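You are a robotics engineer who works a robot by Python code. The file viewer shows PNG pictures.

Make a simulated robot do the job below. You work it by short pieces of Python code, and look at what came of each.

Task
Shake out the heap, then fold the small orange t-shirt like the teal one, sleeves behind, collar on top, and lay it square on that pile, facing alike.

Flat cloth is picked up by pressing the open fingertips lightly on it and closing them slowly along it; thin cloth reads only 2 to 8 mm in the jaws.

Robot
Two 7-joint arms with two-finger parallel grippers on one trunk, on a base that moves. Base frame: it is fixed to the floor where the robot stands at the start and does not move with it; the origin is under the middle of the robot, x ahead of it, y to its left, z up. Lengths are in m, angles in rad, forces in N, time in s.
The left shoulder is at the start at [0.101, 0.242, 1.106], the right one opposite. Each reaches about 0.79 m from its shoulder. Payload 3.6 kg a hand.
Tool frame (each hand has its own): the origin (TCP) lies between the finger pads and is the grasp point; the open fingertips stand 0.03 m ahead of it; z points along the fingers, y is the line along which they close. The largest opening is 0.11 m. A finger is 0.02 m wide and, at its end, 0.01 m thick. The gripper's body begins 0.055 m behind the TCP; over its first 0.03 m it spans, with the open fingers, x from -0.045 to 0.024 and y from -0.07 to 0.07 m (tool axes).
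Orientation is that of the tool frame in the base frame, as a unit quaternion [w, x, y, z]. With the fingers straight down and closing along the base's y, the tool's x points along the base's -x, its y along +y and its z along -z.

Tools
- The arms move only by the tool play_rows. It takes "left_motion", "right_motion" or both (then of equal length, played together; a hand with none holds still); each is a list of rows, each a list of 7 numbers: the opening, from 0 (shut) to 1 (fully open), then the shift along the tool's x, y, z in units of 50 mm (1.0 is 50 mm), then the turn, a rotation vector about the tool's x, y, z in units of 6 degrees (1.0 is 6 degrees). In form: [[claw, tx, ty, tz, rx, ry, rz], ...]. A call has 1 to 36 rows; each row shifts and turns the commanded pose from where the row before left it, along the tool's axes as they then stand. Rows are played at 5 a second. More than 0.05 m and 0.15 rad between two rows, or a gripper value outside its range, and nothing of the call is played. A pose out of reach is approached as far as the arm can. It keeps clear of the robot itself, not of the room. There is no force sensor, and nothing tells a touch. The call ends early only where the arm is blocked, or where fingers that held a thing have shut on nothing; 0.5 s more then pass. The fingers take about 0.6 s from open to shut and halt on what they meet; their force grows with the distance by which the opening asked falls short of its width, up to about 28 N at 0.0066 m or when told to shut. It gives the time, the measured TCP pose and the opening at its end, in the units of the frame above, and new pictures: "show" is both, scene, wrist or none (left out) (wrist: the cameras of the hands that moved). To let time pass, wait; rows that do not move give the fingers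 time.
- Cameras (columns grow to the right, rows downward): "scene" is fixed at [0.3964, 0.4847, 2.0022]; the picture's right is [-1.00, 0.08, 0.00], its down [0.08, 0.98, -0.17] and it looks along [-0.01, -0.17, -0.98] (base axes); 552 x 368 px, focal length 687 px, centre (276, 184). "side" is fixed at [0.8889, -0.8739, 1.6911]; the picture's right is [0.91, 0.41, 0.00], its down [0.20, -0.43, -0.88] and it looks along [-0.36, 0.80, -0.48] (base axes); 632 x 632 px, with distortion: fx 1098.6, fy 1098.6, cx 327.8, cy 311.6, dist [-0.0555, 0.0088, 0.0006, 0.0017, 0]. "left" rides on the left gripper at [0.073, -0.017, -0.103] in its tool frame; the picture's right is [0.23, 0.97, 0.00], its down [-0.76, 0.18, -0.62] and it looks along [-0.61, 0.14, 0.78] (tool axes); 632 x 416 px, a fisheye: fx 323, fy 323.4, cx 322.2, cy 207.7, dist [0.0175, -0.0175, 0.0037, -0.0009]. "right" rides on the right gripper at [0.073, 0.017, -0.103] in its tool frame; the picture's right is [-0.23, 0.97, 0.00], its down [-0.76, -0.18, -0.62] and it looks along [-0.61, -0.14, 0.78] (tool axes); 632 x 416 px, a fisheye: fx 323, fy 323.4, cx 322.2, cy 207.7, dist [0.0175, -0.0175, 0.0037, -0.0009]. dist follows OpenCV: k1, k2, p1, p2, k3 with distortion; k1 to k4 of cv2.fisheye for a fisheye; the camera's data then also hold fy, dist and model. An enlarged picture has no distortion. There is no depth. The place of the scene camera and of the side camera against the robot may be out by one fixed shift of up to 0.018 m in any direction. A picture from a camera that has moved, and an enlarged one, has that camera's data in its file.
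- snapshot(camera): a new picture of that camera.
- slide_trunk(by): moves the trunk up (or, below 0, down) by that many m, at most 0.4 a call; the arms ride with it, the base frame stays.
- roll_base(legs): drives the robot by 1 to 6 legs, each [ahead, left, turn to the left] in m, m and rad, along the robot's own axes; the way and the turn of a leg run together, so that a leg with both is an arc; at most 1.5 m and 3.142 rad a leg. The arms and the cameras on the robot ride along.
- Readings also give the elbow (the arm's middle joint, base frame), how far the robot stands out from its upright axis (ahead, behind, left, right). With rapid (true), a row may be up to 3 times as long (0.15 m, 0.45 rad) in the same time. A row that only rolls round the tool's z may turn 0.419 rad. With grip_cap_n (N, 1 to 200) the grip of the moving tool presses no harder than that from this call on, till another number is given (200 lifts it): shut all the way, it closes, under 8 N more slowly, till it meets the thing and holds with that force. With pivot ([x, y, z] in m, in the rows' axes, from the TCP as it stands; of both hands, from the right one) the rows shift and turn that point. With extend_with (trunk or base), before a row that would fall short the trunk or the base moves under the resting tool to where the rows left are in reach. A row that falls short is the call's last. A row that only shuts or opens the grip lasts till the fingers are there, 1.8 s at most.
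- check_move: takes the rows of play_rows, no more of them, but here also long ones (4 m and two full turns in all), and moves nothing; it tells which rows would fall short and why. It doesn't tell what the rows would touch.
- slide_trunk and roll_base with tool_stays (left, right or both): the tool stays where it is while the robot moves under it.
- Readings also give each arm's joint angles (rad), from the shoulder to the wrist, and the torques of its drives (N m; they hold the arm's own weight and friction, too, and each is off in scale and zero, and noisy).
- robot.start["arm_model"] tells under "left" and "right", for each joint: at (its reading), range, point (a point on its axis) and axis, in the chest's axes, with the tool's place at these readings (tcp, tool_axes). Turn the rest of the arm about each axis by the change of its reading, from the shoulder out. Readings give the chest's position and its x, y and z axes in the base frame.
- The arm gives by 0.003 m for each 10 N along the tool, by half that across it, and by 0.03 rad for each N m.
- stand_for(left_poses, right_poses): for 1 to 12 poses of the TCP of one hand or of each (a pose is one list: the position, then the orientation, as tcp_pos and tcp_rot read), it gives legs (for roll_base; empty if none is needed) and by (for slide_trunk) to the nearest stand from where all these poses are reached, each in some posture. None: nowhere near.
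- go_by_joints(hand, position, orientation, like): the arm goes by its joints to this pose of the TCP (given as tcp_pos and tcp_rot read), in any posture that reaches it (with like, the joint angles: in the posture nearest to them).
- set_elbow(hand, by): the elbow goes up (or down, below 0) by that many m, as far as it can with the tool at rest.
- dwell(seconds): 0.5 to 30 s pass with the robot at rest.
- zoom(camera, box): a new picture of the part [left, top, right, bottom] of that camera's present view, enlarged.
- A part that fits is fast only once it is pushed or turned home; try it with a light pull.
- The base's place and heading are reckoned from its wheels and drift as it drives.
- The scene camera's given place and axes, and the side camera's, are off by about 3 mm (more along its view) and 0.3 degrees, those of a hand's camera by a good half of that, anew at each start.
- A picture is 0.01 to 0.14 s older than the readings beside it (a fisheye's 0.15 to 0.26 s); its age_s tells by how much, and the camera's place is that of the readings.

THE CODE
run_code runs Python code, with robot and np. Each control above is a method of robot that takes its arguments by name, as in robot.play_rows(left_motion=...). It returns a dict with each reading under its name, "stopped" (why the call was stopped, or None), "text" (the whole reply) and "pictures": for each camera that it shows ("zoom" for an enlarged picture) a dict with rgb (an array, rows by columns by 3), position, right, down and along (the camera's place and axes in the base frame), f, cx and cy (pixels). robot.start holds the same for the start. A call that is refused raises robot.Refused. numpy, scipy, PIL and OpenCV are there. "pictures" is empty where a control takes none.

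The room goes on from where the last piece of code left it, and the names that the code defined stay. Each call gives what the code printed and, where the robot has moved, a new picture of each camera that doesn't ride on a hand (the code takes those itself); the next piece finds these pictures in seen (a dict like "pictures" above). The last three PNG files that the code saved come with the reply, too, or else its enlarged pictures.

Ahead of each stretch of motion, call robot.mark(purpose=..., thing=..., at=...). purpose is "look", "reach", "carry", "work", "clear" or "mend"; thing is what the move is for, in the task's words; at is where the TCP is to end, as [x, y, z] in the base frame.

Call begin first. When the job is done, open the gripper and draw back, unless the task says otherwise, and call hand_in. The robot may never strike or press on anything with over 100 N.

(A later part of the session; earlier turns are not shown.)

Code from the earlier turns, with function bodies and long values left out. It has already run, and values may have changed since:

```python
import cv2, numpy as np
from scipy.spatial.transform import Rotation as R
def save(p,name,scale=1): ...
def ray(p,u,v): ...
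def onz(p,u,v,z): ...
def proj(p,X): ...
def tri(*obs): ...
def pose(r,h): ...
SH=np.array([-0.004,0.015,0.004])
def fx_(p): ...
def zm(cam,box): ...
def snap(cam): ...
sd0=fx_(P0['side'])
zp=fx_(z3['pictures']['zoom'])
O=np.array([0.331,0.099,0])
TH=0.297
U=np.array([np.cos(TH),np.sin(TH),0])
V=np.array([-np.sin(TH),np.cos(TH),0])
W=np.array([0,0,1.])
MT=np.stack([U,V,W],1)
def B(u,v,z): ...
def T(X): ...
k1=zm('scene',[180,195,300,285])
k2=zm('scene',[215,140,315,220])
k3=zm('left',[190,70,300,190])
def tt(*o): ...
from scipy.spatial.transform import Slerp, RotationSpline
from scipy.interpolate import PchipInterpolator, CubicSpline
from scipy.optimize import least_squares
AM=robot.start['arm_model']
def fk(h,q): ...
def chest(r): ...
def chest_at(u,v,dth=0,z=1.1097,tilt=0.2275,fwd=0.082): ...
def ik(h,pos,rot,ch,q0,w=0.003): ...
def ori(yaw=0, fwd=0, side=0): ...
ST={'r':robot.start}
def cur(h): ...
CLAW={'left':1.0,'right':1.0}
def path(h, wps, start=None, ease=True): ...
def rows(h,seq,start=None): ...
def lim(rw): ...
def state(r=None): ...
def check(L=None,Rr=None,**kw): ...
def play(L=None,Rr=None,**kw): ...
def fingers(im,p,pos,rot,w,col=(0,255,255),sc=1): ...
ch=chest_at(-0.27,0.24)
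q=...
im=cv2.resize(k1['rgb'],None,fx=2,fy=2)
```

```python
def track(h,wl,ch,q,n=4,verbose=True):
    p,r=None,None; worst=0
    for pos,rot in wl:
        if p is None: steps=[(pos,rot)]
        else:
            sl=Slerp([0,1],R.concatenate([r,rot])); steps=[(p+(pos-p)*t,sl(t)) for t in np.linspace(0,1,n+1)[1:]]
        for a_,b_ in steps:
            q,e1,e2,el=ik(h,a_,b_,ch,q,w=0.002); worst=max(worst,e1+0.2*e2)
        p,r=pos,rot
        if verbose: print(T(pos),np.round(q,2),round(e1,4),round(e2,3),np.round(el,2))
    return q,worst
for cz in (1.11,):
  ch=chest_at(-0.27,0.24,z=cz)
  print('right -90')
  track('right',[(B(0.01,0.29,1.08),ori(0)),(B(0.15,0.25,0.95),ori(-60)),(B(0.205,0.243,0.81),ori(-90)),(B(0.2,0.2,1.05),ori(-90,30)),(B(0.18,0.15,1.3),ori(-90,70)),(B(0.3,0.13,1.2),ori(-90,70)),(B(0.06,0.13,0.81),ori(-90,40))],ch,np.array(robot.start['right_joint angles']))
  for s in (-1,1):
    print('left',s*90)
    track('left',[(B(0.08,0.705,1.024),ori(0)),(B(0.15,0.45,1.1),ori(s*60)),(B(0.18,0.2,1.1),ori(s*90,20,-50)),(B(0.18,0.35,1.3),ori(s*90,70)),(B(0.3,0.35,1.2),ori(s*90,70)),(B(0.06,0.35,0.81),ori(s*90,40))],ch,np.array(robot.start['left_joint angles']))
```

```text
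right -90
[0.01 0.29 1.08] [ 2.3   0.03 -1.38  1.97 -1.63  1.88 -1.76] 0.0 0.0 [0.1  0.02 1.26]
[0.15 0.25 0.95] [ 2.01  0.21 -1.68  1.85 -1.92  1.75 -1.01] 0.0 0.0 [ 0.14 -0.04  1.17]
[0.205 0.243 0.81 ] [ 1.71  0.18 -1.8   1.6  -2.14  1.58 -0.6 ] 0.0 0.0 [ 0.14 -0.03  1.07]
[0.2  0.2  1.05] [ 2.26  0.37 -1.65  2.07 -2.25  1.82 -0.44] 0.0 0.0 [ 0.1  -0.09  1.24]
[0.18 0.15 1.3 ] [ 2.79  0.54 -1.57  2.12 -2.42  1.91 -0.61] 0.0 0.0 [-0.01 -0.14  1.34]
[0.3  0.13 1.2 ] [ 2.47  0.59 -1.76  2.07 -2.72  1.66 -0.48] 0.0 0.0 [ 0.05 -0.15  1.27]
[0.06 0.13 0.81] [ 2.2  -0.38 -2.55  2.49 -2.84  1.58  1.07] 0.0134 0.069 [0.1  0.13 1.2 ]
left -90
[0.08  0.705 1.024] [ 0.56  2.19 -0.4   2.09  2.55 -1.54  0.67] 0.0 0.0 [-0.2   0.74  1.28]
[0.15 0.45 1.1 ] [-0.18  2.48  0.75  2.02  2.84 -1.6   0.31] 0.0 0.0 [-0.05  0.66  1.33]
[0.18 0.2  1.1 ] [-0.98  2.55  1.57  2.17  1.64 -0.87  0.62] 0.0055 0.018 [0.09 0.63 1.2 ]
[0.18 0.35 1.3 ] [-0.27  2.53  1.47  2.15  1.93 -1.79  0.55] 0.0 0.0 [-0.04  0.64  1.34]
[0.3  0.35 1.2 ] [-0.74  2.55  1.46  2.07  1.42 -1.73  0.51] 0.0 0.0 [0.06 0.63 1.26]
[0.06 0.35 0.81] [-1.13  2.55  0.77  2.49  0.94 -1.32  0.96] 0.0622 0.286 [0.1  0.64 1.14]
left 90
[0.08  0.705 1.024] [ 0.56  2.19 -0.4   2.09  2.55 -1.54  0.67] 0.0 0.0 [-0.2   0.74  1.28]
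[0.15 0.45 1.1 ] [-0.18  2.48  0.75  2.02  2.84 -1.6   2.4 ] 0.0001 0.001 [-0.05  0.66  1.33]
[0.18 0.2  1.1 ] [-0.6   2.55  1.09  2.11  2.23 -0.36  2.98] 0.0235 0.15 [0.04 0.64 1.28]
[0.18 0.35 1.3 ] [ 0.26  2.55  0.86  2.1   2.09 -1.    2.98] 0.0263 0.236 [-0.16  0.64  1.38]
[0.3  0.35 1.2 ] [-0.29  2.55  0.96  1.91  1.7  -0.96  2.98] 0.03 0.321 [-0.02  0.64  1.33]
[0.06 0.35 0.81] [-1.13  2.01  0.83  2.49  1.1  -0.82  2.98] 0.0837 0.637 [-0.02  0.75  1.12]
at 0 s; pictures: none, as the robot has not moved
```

```python
rng=np.random.default_rng(0)
def margin(h,q):
    rg=np.array(AM[h]['range']); return np.minimum(q-rg[:,0],rg[:,1]-q).min()
def allik(h,pos,rot,ch,n=30):
    rg=np.array(AM[h]['range']); out=[]
    for i in range(n):
        q=rng.uniform(rg[:,0],rg[:,1])
        q,e1,e2,el=ik(h,pos,rot,ch,q,w=0.0005)
        if e1<0.002 and e2<0.01: out.append((margin(h,q),q,el))
    out.sort(key=lambda x:-x[0]); return out
ch=chest_at(-0.33,0.24)
for m,q,el in allik('left',B(0.2,0.35,1.2),ori(-90,60),ch)[:10]: print(round(m,2),np.round(q,2),np.round(el,2))
print('right')
track('right',[(B(-0.05,0.29,1.08),ori(0)),(B(0.15,0.25,0.95),ori(-60)),(B(0.205,0.243,0.81),ori(-90)),(B(0.2,0.2,1.05),ori(-90,30)),(B(0.18,0.15,1.3),ori(-90,70)),(B(0.4,0.13,1.2),ori(-90,70)),(B(0.06,0.13,0.81),ori(-90,30))],ch,np.array(robot.start['right_joint angles']))
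```

```text
0.42 [ 2.13  0.56 -1.25  2.1   1.79 -2.21  0.58] [0.03 0.63 1.21]
0.42 [ 2.05  0.54 -1.15  2.1   1.81 -2.32  0.61] [0.04 0.62 1.19]
0.2 [ 2.77  0.54 -1.96  2.09 -2.28  1.46  2.76] [-0.06  0.62  1.33]
0.16 [ 2.81  0.53 -2.01  2.09 -2.24  1.42  2.79] [-0.07  0.62  1.34]
0.03 [-0.69  2.54  1.54  2.09 -2.56  1.83  2.5 ] [-0.01  0.63  1.27]
0.02 [-0.84  2.54  1.7   2.09  1.75 -2.    0.54] [0.01 0.63 1.24]
0.02 [-0.85  2.55  1.71  2.1   1.76 -2.01  0.55] [0.01 0.63 1.24]
0.02 [ 2.95  0.46 -2.16  2.09 -2.12  1.24  2.89] [-0.1   0.6   1.36]
0.02 [ 2.19  0.58 -1.31  2.09 -2.84  2.13  2.24] [0.02 0.63 1.22]
0.02 [ 2.19  0.58 -1.31  2.09 -2.84  2.13  2.24] [0.02 0.63 1.22]
right
[-0.05  0.29  1.08] [ 2.3   0.03 -1.38  1.97 -1.63  1.88 -1.76] 0.0 0.0 [0.04 0.02 1.26]
[0.15 0.25 0.95] [ 2.01  0.18 -1.72  1.62 -1.9   1.75 -1.22] 0.0 0.0 [ 0.08 -0.03  1.17]
[0.205 0.243 0.81 ] [ 1.71  0.11 -1.8   1.32 -2.06  1.57 -0.81] 0.0 0.0 [ 0.08 -0.01  1.07]
[0.2  0.2  1.05] [ 2.22  0.36 -1.69  1.86 -2.24  1.74 -0.59] 0.0 0.0 [ 0.05 -0.08  1.23]
[0.18 0.15 1.3 ] [ 2.69  0.52 -1.63  1.98 -2.48  1.79 -0.65] 0.0 0.0 [-0.05 -0.13  1.33]
[0.4  0.13 1.2 ] [ 2.23  0.4  -1.71  1.41 -2.65  1.27 -0.67] 0.0 0.0 [ 0.04 -0.1   1.23]
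[0.06 0.13 0.81] [ 2.11  0.19 -2.44  2.41 -2.84  1.42  0.51] 0.0001 0.001 [ 0.07 -0.04  1.18]
at 0 s; pictures: none, as the robot has not moved
```

```python
for q0 in ([2.13,0.56,-1.25,2.1,1.79,-2.21,0.58],[2.2,0.4,-1.6,1.9,-2.2,1.7,2.2]):
    print('branch',q0)
    track('left',[(B(0.12,0.50,1.08),ori(-90,20)),(B(0.18,0.25,1.1),ori(-90,30,-50)),(B(0.18,0.35,1.25),ori(-90,70)),(B(0.4,0.35,1.2),ori(-90,70)),(B(0.06,0.35,0.81),ori(-90,30)),(B(0.44,0.38,0.81),ori(0,30)),(B(0.44,0.28,0.81),ori(0,30)),(B(0.12,0.1,0.81),ori(-20,0)),(B(0.08,0.31,0.81),ori(-90,10)),(B(0.44,0.31,0.83),ori(-90,10))],ch,np.array(q0))
print('right')
track('right',[(B(0.06,0.13,0.81),ori(-90,30)),(B(0.12,0.42,0.81),ori(20,0)),(B(0.44,0.1,0.81),ori(0,30)),(B(0.44,0.2,0.81),ori(0,30)),(B(0.08,0.17,0.81),ori(-90,10)),(B(0.44,0.17,0.83),ori(-90,10))],ch,np.array([2.11,0.19,-2.44,2.41,-2.84,1.42,0.51]))
```

```text
branch [2.13, 0.56, -1.25, 2.1, 1.79, -2.21, 0.58]
[0.12 0.5  1.08] [ 2.05  1.08 -1.29  2.21  2.42 -2.19  0.33] 0.0 0.0 [-0.06  0.74  1.16]
[0.18 0.25 1.1 ] [ 1.64  0.58 -1.04  2.11  1.56 -1.4   0.58] 0.0 0.0 [0.04 0.63 1.08]
[0.18 0.35 1.25] [ 2.29  0.58 -1.3   2.15  1.73 -2.17  0.61] 0.0 0.0 [0.01 0.63 1.24]
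[0.4  0.35 1.2 ] [ 2.    0.39 -1.36  1.41  1.08 -1.46 -0.07] 0.0 0.0 [0.06 0.57 1.17]
[0.06 0.35 0.81] [ 1.52  0.57 -1.88  2.42  1.24 -2.    1.02] 0.0 0.0 [0.04 0.63 1.02]
[0.44 0.38 0.81] [ 1.53  0.05 -1.38  0.46  1.34 -1.1   0.81] 0.0001 0.0 [0.07 0.47 1.03]
[0.44 0.28 0.81] [ 1.55 -0.24 -1.4   0.19  1.29 -1.01  0.83] 0.0132 0.046 [0.06 0.38 1.04]
[0.12 0.1  0.81] [ 1.51 -0.23 -1.58  1.2   1.87 -1.85  1.68] 0.0 0.0 [0.06 0.38 1.02]
[0.08 0.31 0.81] [ 1.44  0.48 -1.59  2.13  1.67 -1.95  0.71] 0.0 0.0 [0.04 0.6  1.  ]
[0.44 0.31 0.83] [ 1.62 -0.17 -1.33  0.2   1.57 -1.34 -0.81] 0.0355 0.15 [0.07 0.4  1.06]
branch [2.2, 0.4, -1.6, 1.9, -2.2, 1.7, 2.2]
[0.12 0.5  1.08] [ 2.34  1.09 -1.63  2.21 -2.07  1.97  2.04] 0.0 0.0 [-0.08  0.75  1.19]
[0.18 0.25 1.1 ] [ 1.71  0.61 -1.12  2.11 -2.33  1.32  2.98] 0.0 0.0 [0.04 0.64 1.09]
[0.18 0.35 1.25] [ 2.53  0.61 -1.57  2.15 -2.66  1.89  2.5 ] 0.0 0.0 [-0.03  0.64  1.29]
[0.4  0.35 1.2 ] [ 2.15  0.4  -1.6   1.41 -2.73  1.33  2.39] 0.0 0.0 [0.05 0.58 1.21]
[0.06 0.35 0.81] [ 1.76  0.53 -2.    2.36 -2.84  1.73  2.98] 0.0111 0.12 [0.05 0.62 1.08]
[0.44 0.38 0.81] [ 1.56 -0.13 -0.64  0.05 -2.84  1.04  2.98] 0.0043 0.078 [0.07 0.42 1.06]
[0.44 0.28 0.81] [ 1.56 -0.25 -0.61  0.05 -2.84  1.    2.98] 0.0198 0.202 [0.07 0.39 1.06]
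[0.12 0.1  0.81] [ 1.37 -0.38 -1.24  0.83 -2.84  2.21  2.98] 0.0212 0.254 [0.03 0.34 1.  ]
[0.08 0.31 0.81] [ 1.42  0.48 -1.56  2.13 -2.77  1.98  2.55] 0.0 0.0 [0.04 0.6  1.  ]
[0.44 0.31 0.83] [ 1.61 -0.17 -1.27  0.19 -2.39  1.35  1.57] 0.0355 0.15 [0.07 0.4  1.06]
right
[0.06 0.13 0.81] [ 2.12  0.19 -2.44  2.41 -2.84  1.42  0.52] 0.0 0.0 [ 0.07 -0.04  1.18]
[0.12 0.42 0.81] [ 1.55 -0.38 -1.64  0.99 -2.33  1.76 -2.64] 0.0013 0.007 [0.04 0.14 1.04]
[0.44 0.1  0.81] [ 1.54  0.05 -1.43  0.46 -2.35  1.09 -2.92] 0.0001 0.0 [0.07 0.01 1.03]
[0.44 0.2  0.81] [ 1.55 -0.24 -1.43  0.19 -2.36  1.01 -2.85] 0.0132 0.046 [0.06 0.1  1.04]
[0.08 0.17 0.81] [ 1.35  0.48 -1.5   2.13 -2.84  2.05 -0.66] 0.0 0.0 [ 0.03 -0.12  0.98]
[0.44 0.17 0.83] [ 1.61 -0.17 -1.23  0.19 -2.44  1.35 -1.58] 0.0355 0.151 [0.07 0.08 1.06]
at 0 s; pictures: none, as the robot has not moved
```

```python
def quat(r):
    x,y,z,w=r.as_quat(); return [float(w),float(x),float(y),float(z)]
ch0=chest(robot.start); ch=chest_at(-0.33,0.24)
pos,rot=B(0.17,0.46,1.08),ori(-90,20)
q,e1,e2,el=ik('left',pos,rot,ch,np.array([2.05,0.7,-1.29,2.1,2.2,-2.1,0.33])); print(q,e1,e2,el)
p_,r_,_=fk('left',q); pos0=ch0[1].apply(p_)+ch0[0]; rot0=ch0[1]*r_
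print(pos0)
robot.mark(purpose='reach',thing='orange t-shirt',at=[float(x) for x in pos0])
r=robot.go_by_joints(hand='left',position=[float(x) for x in pos0],orientation=quat(rot0),like=[float(x) for x in q]); ST['r']=r; state()
print(r['stands out'],r['chest position'],r['robot x, y, heading'])
```

```text
[ 2.038   0.8844 -1.3392  2.0243  2.3205 -2.152   0.309 ] 6.40218258074656e-06 4.114499111511441e-05 [-0.0174  0.7048  1.1644]
[0.4996 0.2203 1.08  ]
t 3.1 stopped None
left [0.1972 0.0663 1.0796] z [ 0.3302 -0.0967 -0.9389] y [ 0.8976 -0.2755  0.3441] w 0.11 elbow [0.0879 0.356  1.167 ] q [2.054, 0.885, -1.36, 2.026, 2.314, -2.136, 0.3]
right [-0.0633 -0.0273  1.0869] z [ 0.0031  0.0032 -1.    ] y [0.2888 0.9574 0.004 ] w 0.11 elbow [-0.0574 -0.3172  1.266 ] q [2.318, 0.024, -1.37, 1.951, -1.621, 1.89, -1.772]
[0.57, 0.27, 0.53, 0.3] [0.0817, 0.0002, 1.1098] [-0.0005, 0.0045, 0.002]
at 3 s; pictures: scene, side
```

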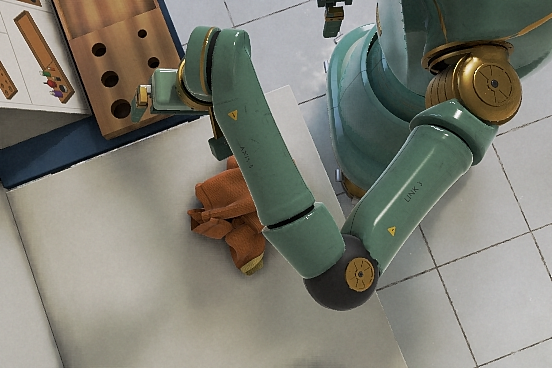

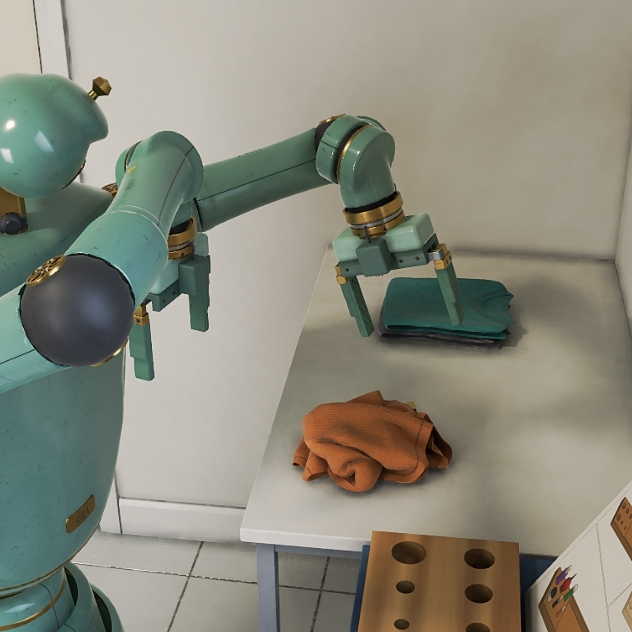

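```python
def leg_to(u,v,dth=0):
    x,y,th=ST['r']['robot x, y, heading']; d=B(u,v,0)[:2]-[x,y]
    c,s=np.cos(th),np.sin(th); d=np.array([c*d[0]+s*d[1],-s*d[0]+c*d[1]]); t=TH+dth-th
    if abs(t)>1e-4:
        M=np.array([[np.sin(t)/t,-(1-np.cos(t))/t],[(1-np.cos(t))/t,np.sin(t)/t]]); d=np.linalg.solve(M,d)
    return [float(d[0]),float(d[1]),float(t)]
lg=leg_to(-0.33,0.24); print(lg)
robot.mark(purpose='reach',thing='orange t-shirt',at=[float(x) for x in B(0.207,0.243,0.813)])
r=robot.roll_base(legs=[lg]); ST['r']=r; state()
x,y,th=r['robot x, y, heading']; print(T([x,y,0]),th,r['stands out'])
l1=snap('left'); r1=snap('right'); save(l1,'l.png',1.5); save(r1,'r.png',1.5)
```

```text
[-0.019882995193501497, 0.23381325060837463, 0.295]
t 5.4 stopped None
left [0.1673 0.4624 1.0792] z [ 0.344   0.0031 -0.939 ] y [0.939  0.0053 0.344 ] w 0.11 elbow [-0.0235  0.7059  1.167 ] q [2.054, 0.887, -1.36, 2.026, 2.314, -2.136, 0.3]
right [-0.053   0.2953  1.0873] z [ 0.0023  0.0017 -1.    ] y [-0.0103  0.9999  0.0017] w 0.11 elbow [0.0395 0.0201 1.2659] q [2.318, 0.024, -1.37, 1.951, -1.621, 1.89, -1.772]
[-0.3303  0.2399  0.    ] 0.305 [0.57, 0.3, 0.53, 0.3]
at 5 s; pictures: scene, side, l.png, r.png
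```

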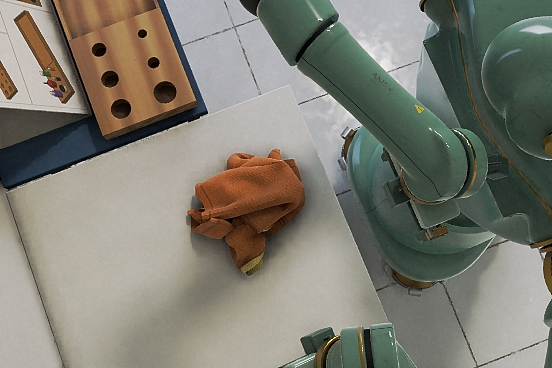

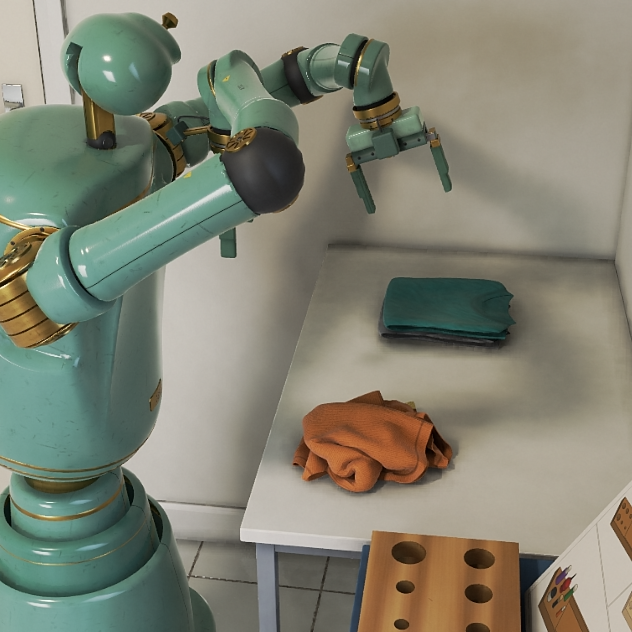

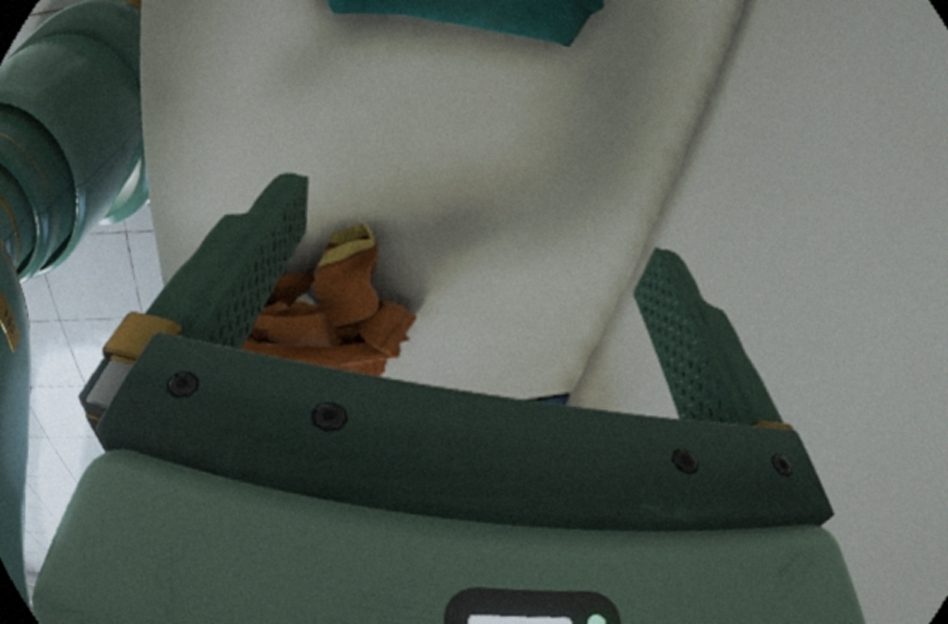

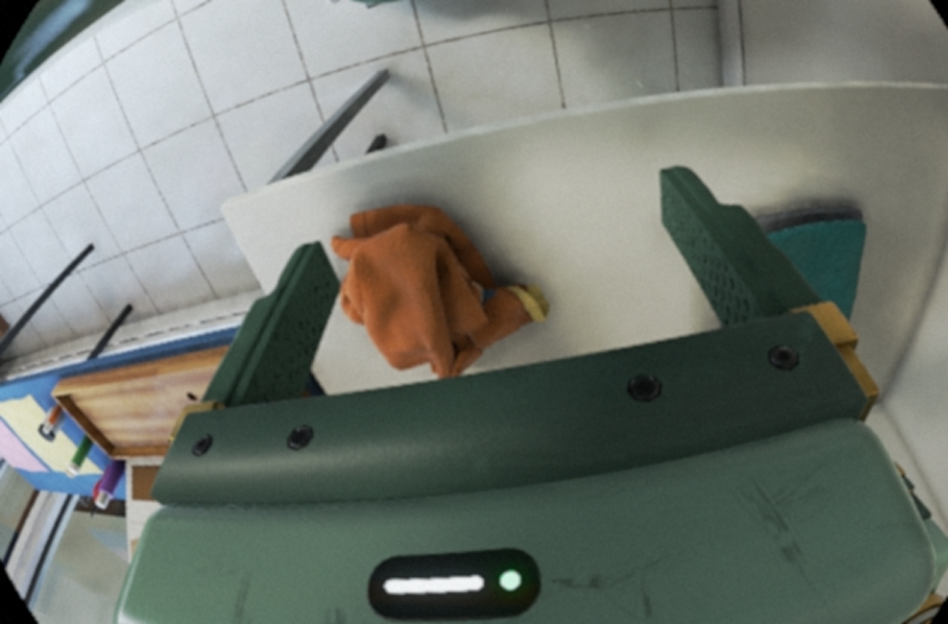

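```python
m1=zm('left',[180,135,290,245]); m2=zm('right',[130,110,270,200])
def mark_pts(p,pts,gain=1.0,name='o.png',sc=1):
    im=np.clip(p['rgb'].astype(float)*gain,0,255).astype(np.uint8)
    if sc!=1: im=cv2.resize(im,None,fx=sc,fy=sc,interpolation=cv2.INTER_CUBIC)
    for u,v in proj(p,pts)*sc: cv2.circle(im,(int(u),int(v)),3,(0,255,255),-1)
    save(im,name); return im
mark_pts(m1,[B(0.2109,0.2826,0.7867),B(0.2049,0.2933,0.7944),B(0.2133,0.224,0.8153),B(0.267,0.1875,0.7874),[0.4091,0.3774,0.8497]],1.7,'m1.png',1.5)
mark_pts(m2,[[0.3301,0.1007,0.7818],[0.335,0.2428,0.7895],[0.3633,0.2203,0.786]],1,'m2.png')
```

```text
at 5 s; pictures: m1.png, m2.png
```

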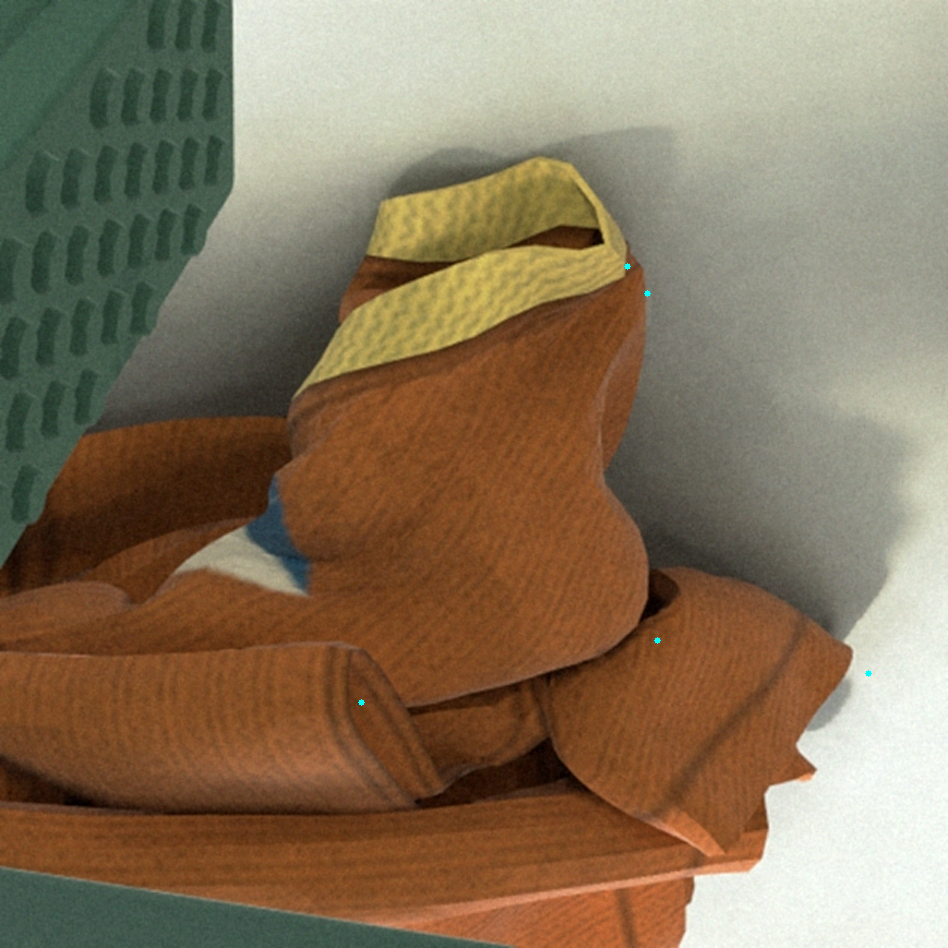

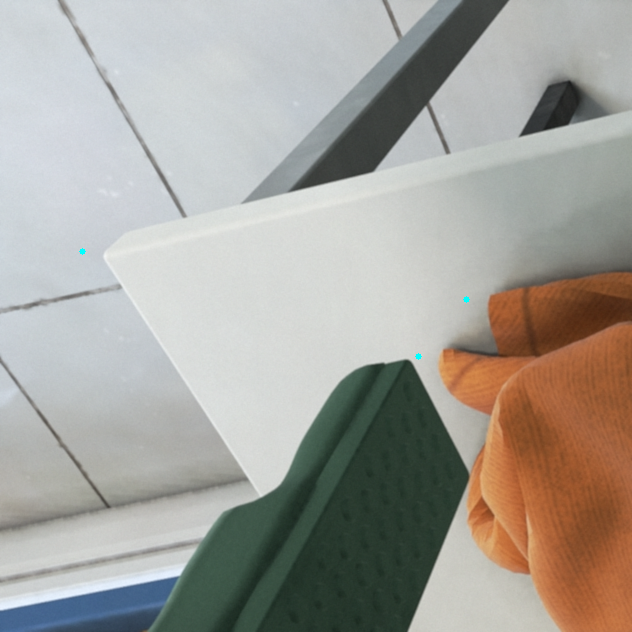

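```python
cor=[(m2,105,256,np.array([0.3301,0.1007,0.7818])),(m2,490,296,np.array([0.335,0.2428,0.7895])),(m2,443,350,np.array([0.3633,0.2203,0.786])),
(m1,852/1.5,650/1.5,B(0.267,0.1875,0.7874)),(m1,360/1.5,648/1.5,np.array([0.4091,0.3774,0.8497])),(m1,625/1.5,268/1.5,B(0.2109,0.2826,0.7867)),
(l1,569/1.5,45/1.5,B(0.3292,0.4992,0.812)),(r1,864/1.5,221/1.5,B(0.1438,0.663,0.818))]
for p,u,v,X in cor: print(T(X),(onz(p,u,v,X[2])-X)@MT)
```

```text
[-0.0004  0.0019  0.7818] [0.0034 0.0072 0.    ]
[0.0459 0.1363 0.7895] [0.0007 0.0089 0.    ]
[0.0664 0.1065 0.786 ] [-0.0008  0.0104  0.    ]
[0.267  0.1875 0.7874] [-0.0046  0.0068  0.    ]
[0.1562 0.2434 0.8497] [-0.0006  0.0119  0.    ]
[0.2109 0.2826 0.7867] [-0.0046  0.0053  0.    ]
[0.3292 0.4992 0.812 ] [0.0025 0.0047 0.    ]
[0.1438 0.663  0.818 ] [-0.009   0.0051  0.    ]
at 5 s; pictures: none, as the robot has not moved
```

```python
D=-0.001*U+0.008*V; O=O+D; SH=SH+D
g1=B(0.208,0.241,0.817)
Rr=path('right',[(7,B(0.13,0.25,1.0),ori(-52),0.7),(13,B(0.208,0.241,0.885),ori(-90),0.5)])
check(None,Rr)
robot.mark(purpose='reach',thing='orange t-shirt',at=[float(x) for x in g1])
r=play(None,Rr)
p=snap('right'); im=p['rgb'].copy(); fingers(im,p,g1,ori(-90),0.055); save(im,'r.png',2)
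q_=zm('side',[330,330,470,470]); im=q_['rgb'].copy(); fingers(im,q_,*cur('right'),0.055); save(im,'o.png')
```

```text
R 13 (np.float64(0.0392), np.float64(0.153))
every row is in reach
Traceback (most recent call last):
  File "code17", line 7, in <module>
    r=play(None,Rr)
  File "code9", line 69, in play
    r=robot.play_rows(**a,**kw); ST['r']=r
Refused: row 5 steps farther than a row can; nothing moved
at 5 s; pictures: scene, side
```

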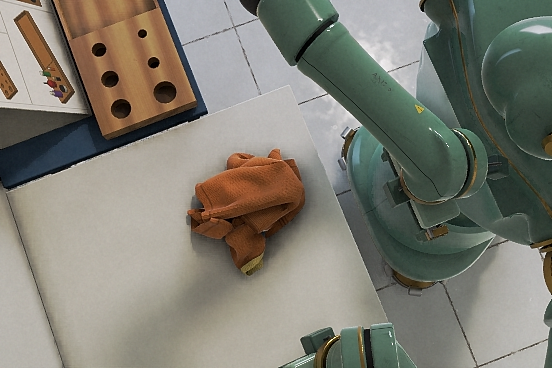

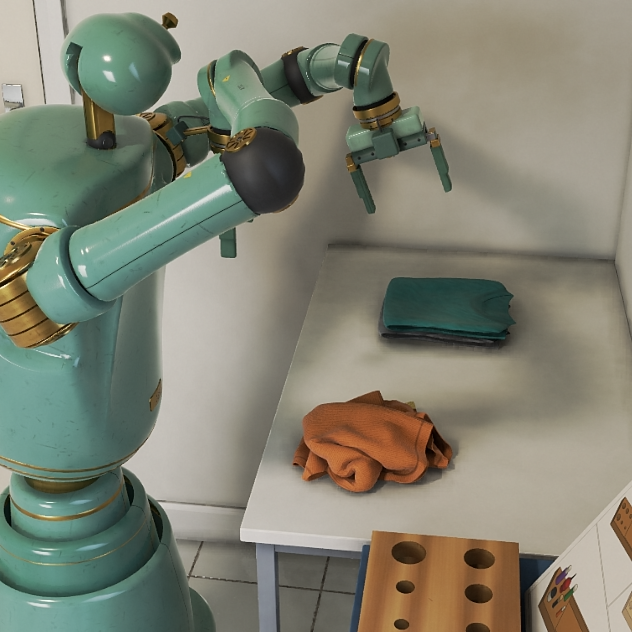

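```python
Rr=path('right',[(8,B(0.14,0.25,0.99),ori(-54),0.7),(14,B(0.208,0.241,0.885),ori(-90),0.5)])
check(None,Rr)
r=play(None,Rr)
p=snap('right'); im=p['rgb'].copy(); fingers(im,p,g1,ori(-90),0.055); save(im,'r.png',2)
q_=zm('side',[330,330,470,470]); im=q_['rgb'].copy(); fingers(im,q_,*cur('right'),0.055); save(im,'o.png')
```

```text
R 14 (np.float64(0.0367), np.float64(0.139))
every row is in reach
t 9.1 stopped None
left [0.1686 0.4534 1.0794] z [ 0.344   0.0031 -0.939 ] y [0.939  0.0053 0.344 ] w 0.11 elbow [-0.0216  0.6974  1.1669] q [2.054, 0.887, -1.36, 2.026, 2.314, -2.136, 0.3]
right [0.2081 0.2404 0.8845] z [ 0.  0. -1.] y [ 1.     -0.0004  0.    ] w 0.055 elbow [ 0.0846 -0.0177  1.1241] q [1.876, 0.119, -1.784, 1.36, -1.951, 1.662, -0.843]
at 9 s; pictures: scene, side, r.png, o.png
```

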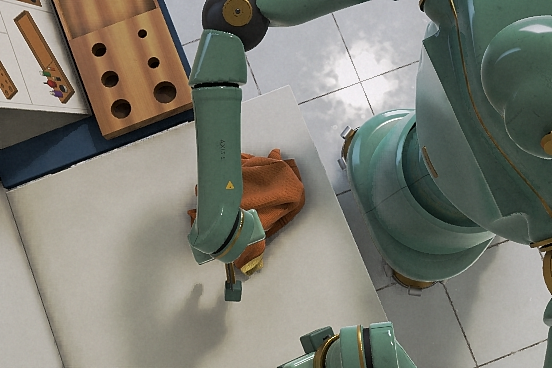

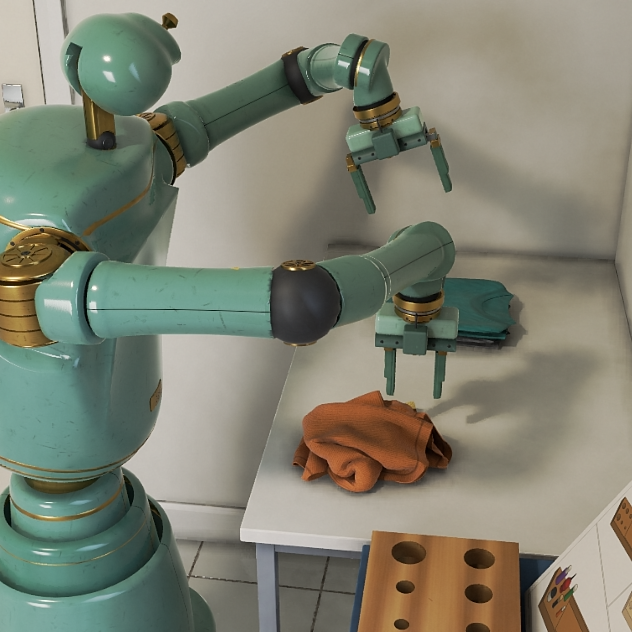

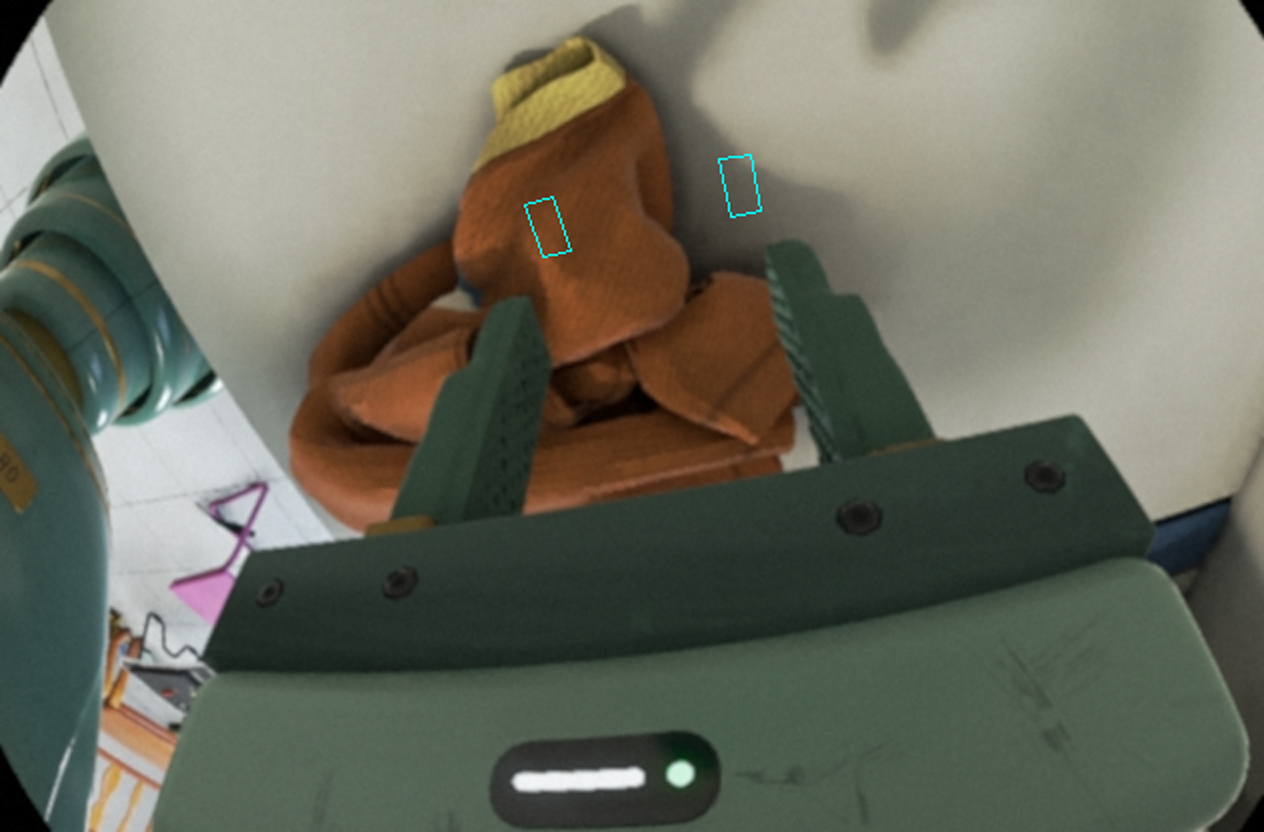

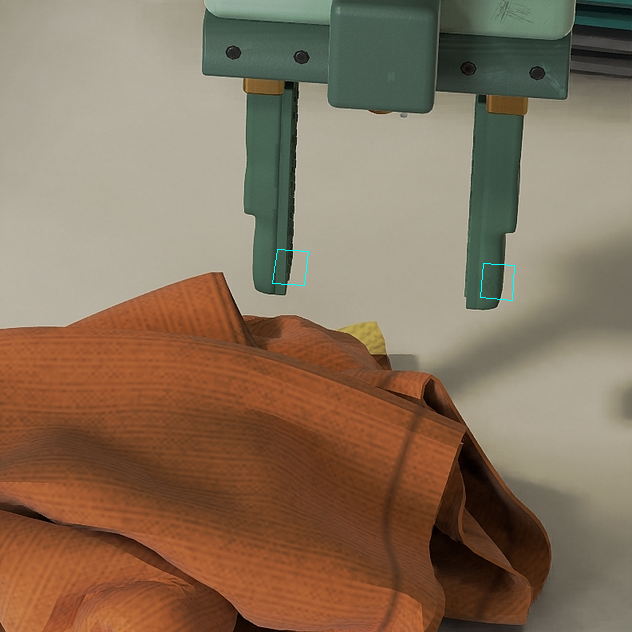

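```python
g1=B(0.210,0.238,0.818)
Rr=path('right',[(4,g1,ori(-90),0.5),(5,g1,ori(-90),0.5),(10,g1,ori(-90),0.0),(11,g1,ori(-90),0.0)])
r=play(None,Rr)
print(r['right_joint torques'])
p=snap('right'); save(p,'r.png',2)
m=zm('left',[180,135,290,245]); mark_pts(m,[g1],1.6,'m1.png')
```

```text
t 12.6 stopped None
left [0.1673 0.4533 1.0799] z [ 0.3455  0.0043 -0.9384] y [0.9384 0.0051 0.3455] w 0.11 elbow [-0.0216  0.6974  1.1669] q [2.053, 0.887, -1.36, 2.026, 2.313, -2.135, 0.3]
right [0.2082 0.2388 0.8247] z [-0.0064  0.0053 -1.    ] y [ 1.     -0.006  -0.0064] w 0.0044 elbow [ 0.0846 -0.0149  1.0831] q [1.744, 0.108, -1.799, 1.307, -2.021, 1.583, -0.826]
[11.07, 0.39, 2.27, -0.1, -0.62, -0.48, -0.01]
at 13 s; pictures: scene, side, r.png, m1.png
```

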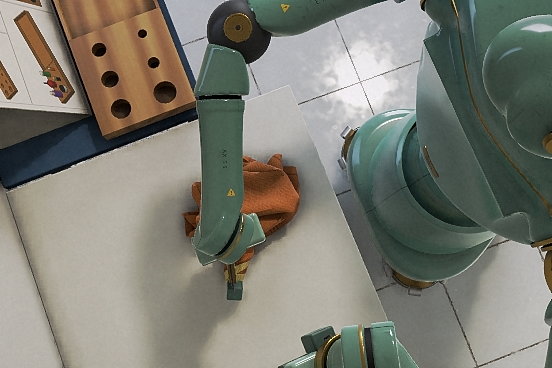

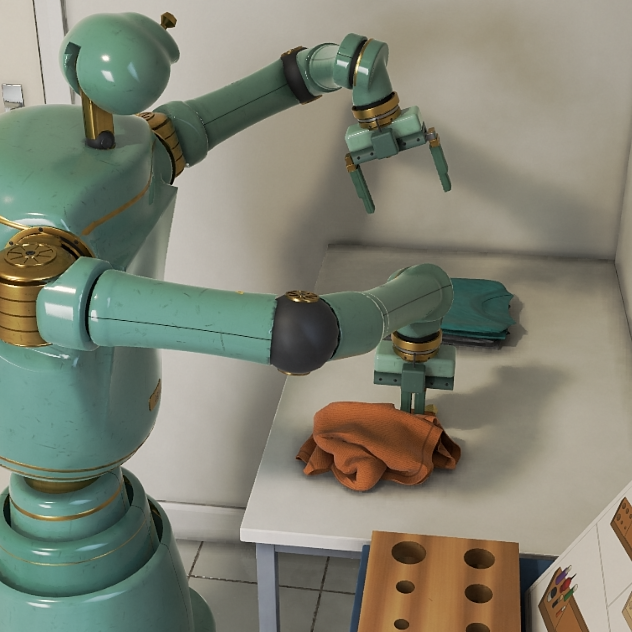

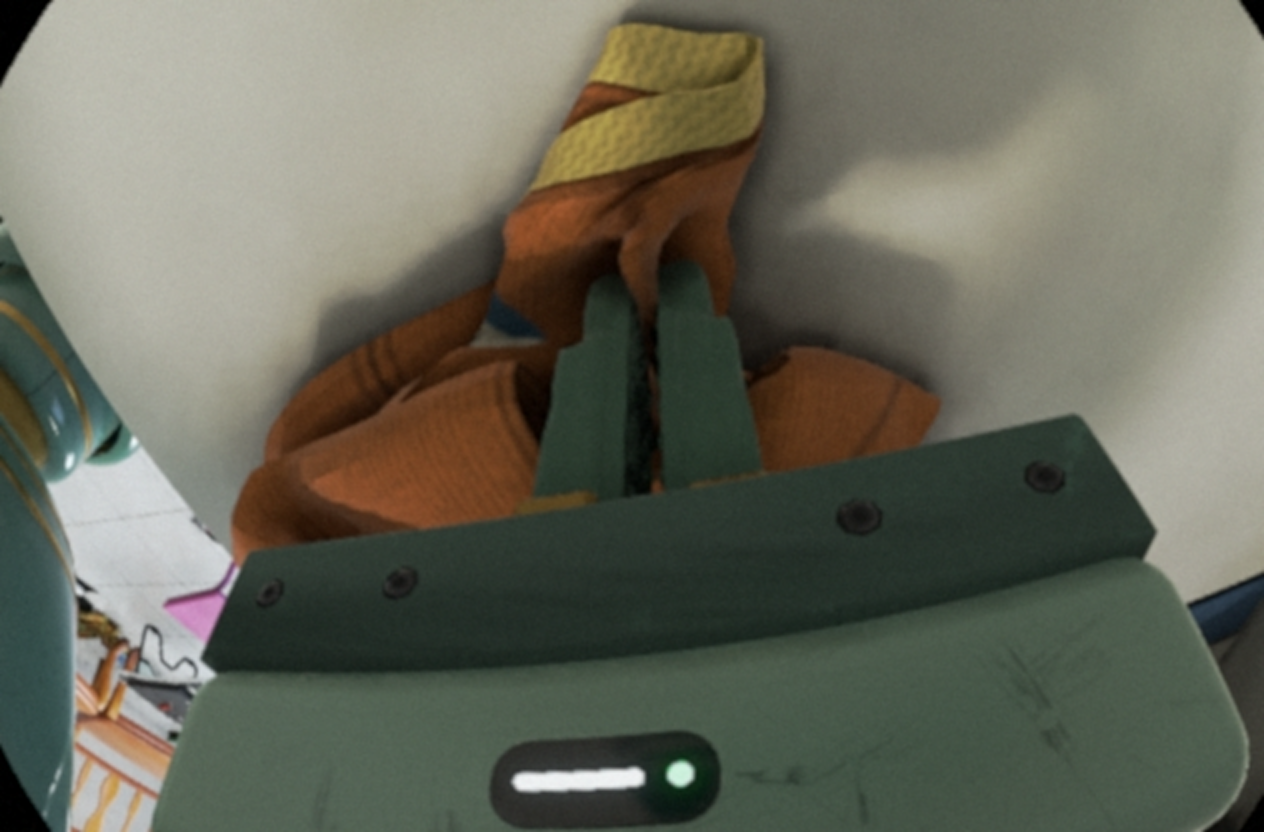

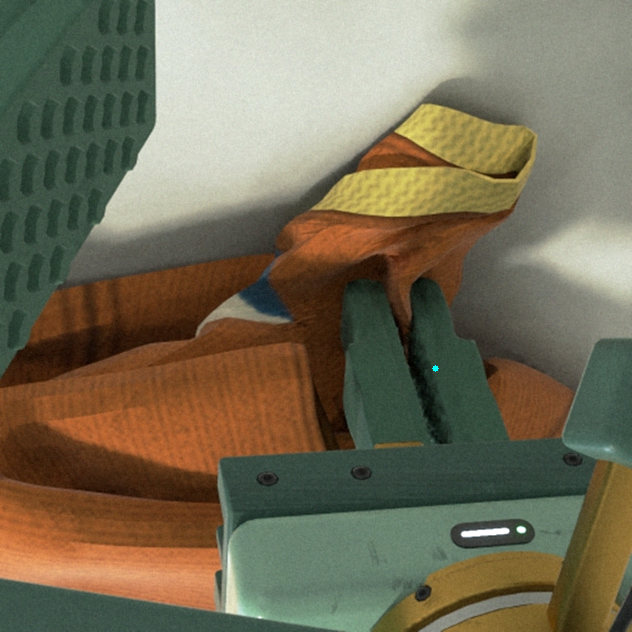

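```python
tg=B(0.20,0.16,1.31)
Rr=path('right',[(5,B(0.20,0.22,0.94),ori(-90,5),0),(11,B(0.19,0.18,1.15),ori(-90,35),0),(17,tg,ori(-90,60),0)])
check(None,Rr)
robot.mark(purpose='work',thing='orange t-shirt',at=[float(x) for x in tg])
r=play(None,Rr)
save(snap('left'),'l.png',1.5); save(snap('right'),'r.png',1.5)
```

```text
R 17 (np.float64(0.0387), np.float64(0.087))
every row is in reach
t 16.5 stopped None
left [0.1686 0.4532 1.0794] z [ 0.344   0.0031 -0.939 ] y [0.939  0.0053 0.344 ] w 0.11 elbow [-0.0216  0.6974  1.1669] q [2.053, 0.887, -1.36, 2.026, 2.313, -2.135, 0.3]
right [0.1985 0.1603 1.3046] z [ 0.8679  0.0047 -0.4966] y [0.4966 0.0053 0.8679] w 0.0042 elbow [-0.0399 -0.1137  1.3341] q [2.686, 0.429, -1.628, 1.759, -2.293, 1.78, -0.785]
at 17 s; pictures: scene, side, l.png, r.png
```

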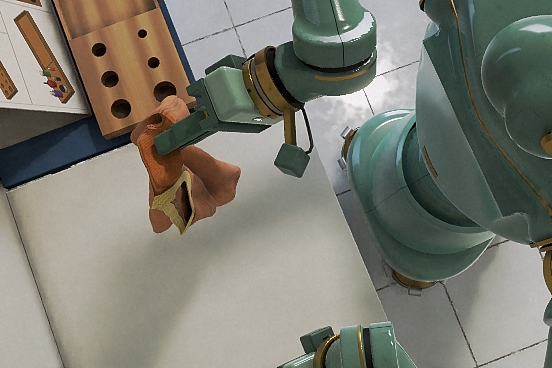

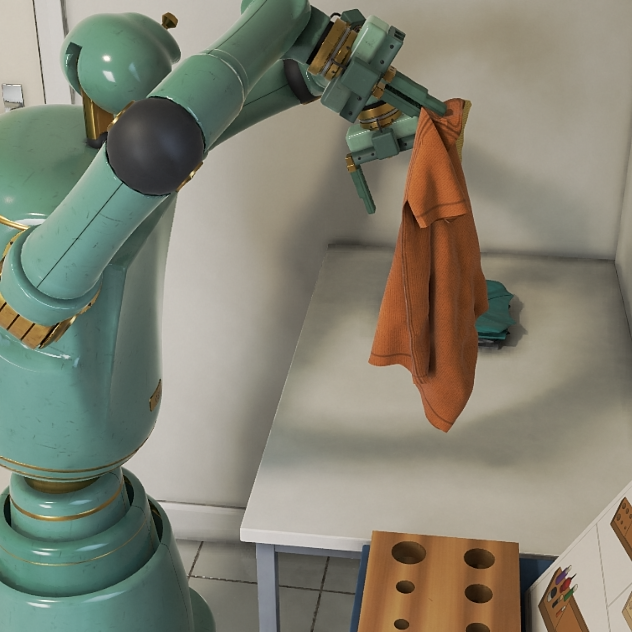

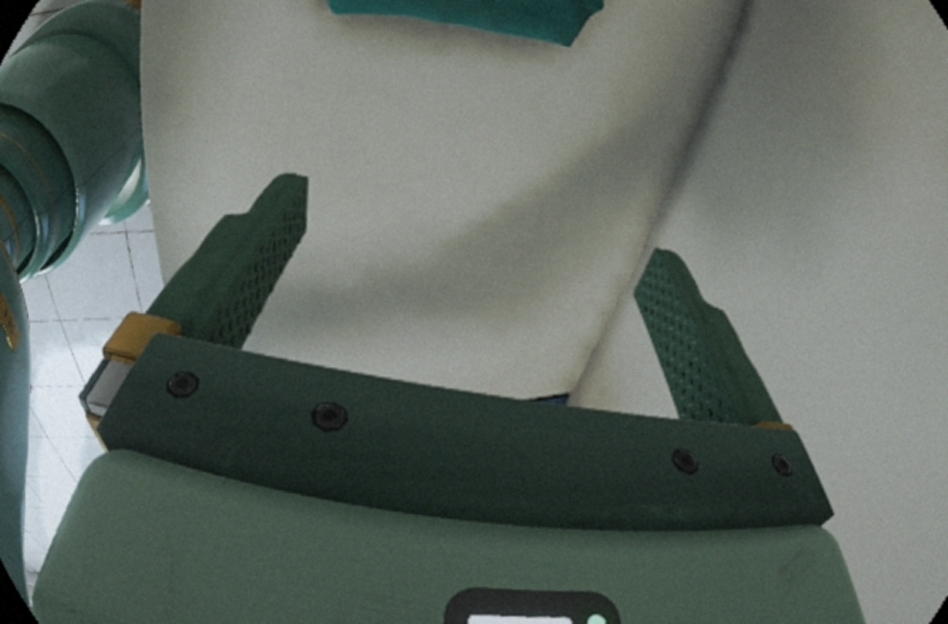

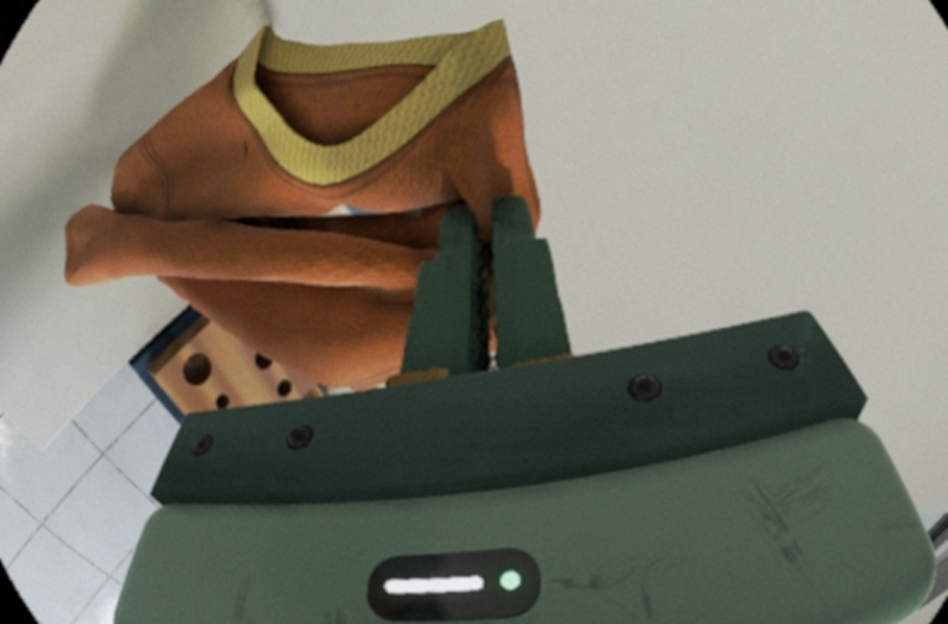

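```python
CMD={h:pose(ST['r'],h) for h in('left','right')}
def cur(h): return CMD[h]
def meas(h): return pose(ST['r'],h)
def sync(*hs):
    for h in hs or ('left','right'): CMD[h]=meas(h)
def play(L=None,Rr=None,**kw):
    a={}
    if L: a['left_motion']=rows('left',L)
    if Rr: a['right_motion']=rows('right',Rr)
    r=robot.play_rows(**a,**kw); ST['r']=r
    for h,s in(('left',L),('right',Rr)):
        if s: CLAW[h]=s[-1][2]; CMD[h]=(s[-1][0],s[-1][1])
    if r['stopped']: print(r['text']); sync()
    state(r); return r
n1=zm('scene',[120,110,255,245]); n2=zm('right',[30,0,230,200]); n3=zm('side',[340,80,540,440])
save(n1,'n1.png',2); save(n2,'n2.png',1.5); save(n3,'n3.png',1.5)
```

```text
at 20 s; pictures: n1.png, n2.png, n3.png
```

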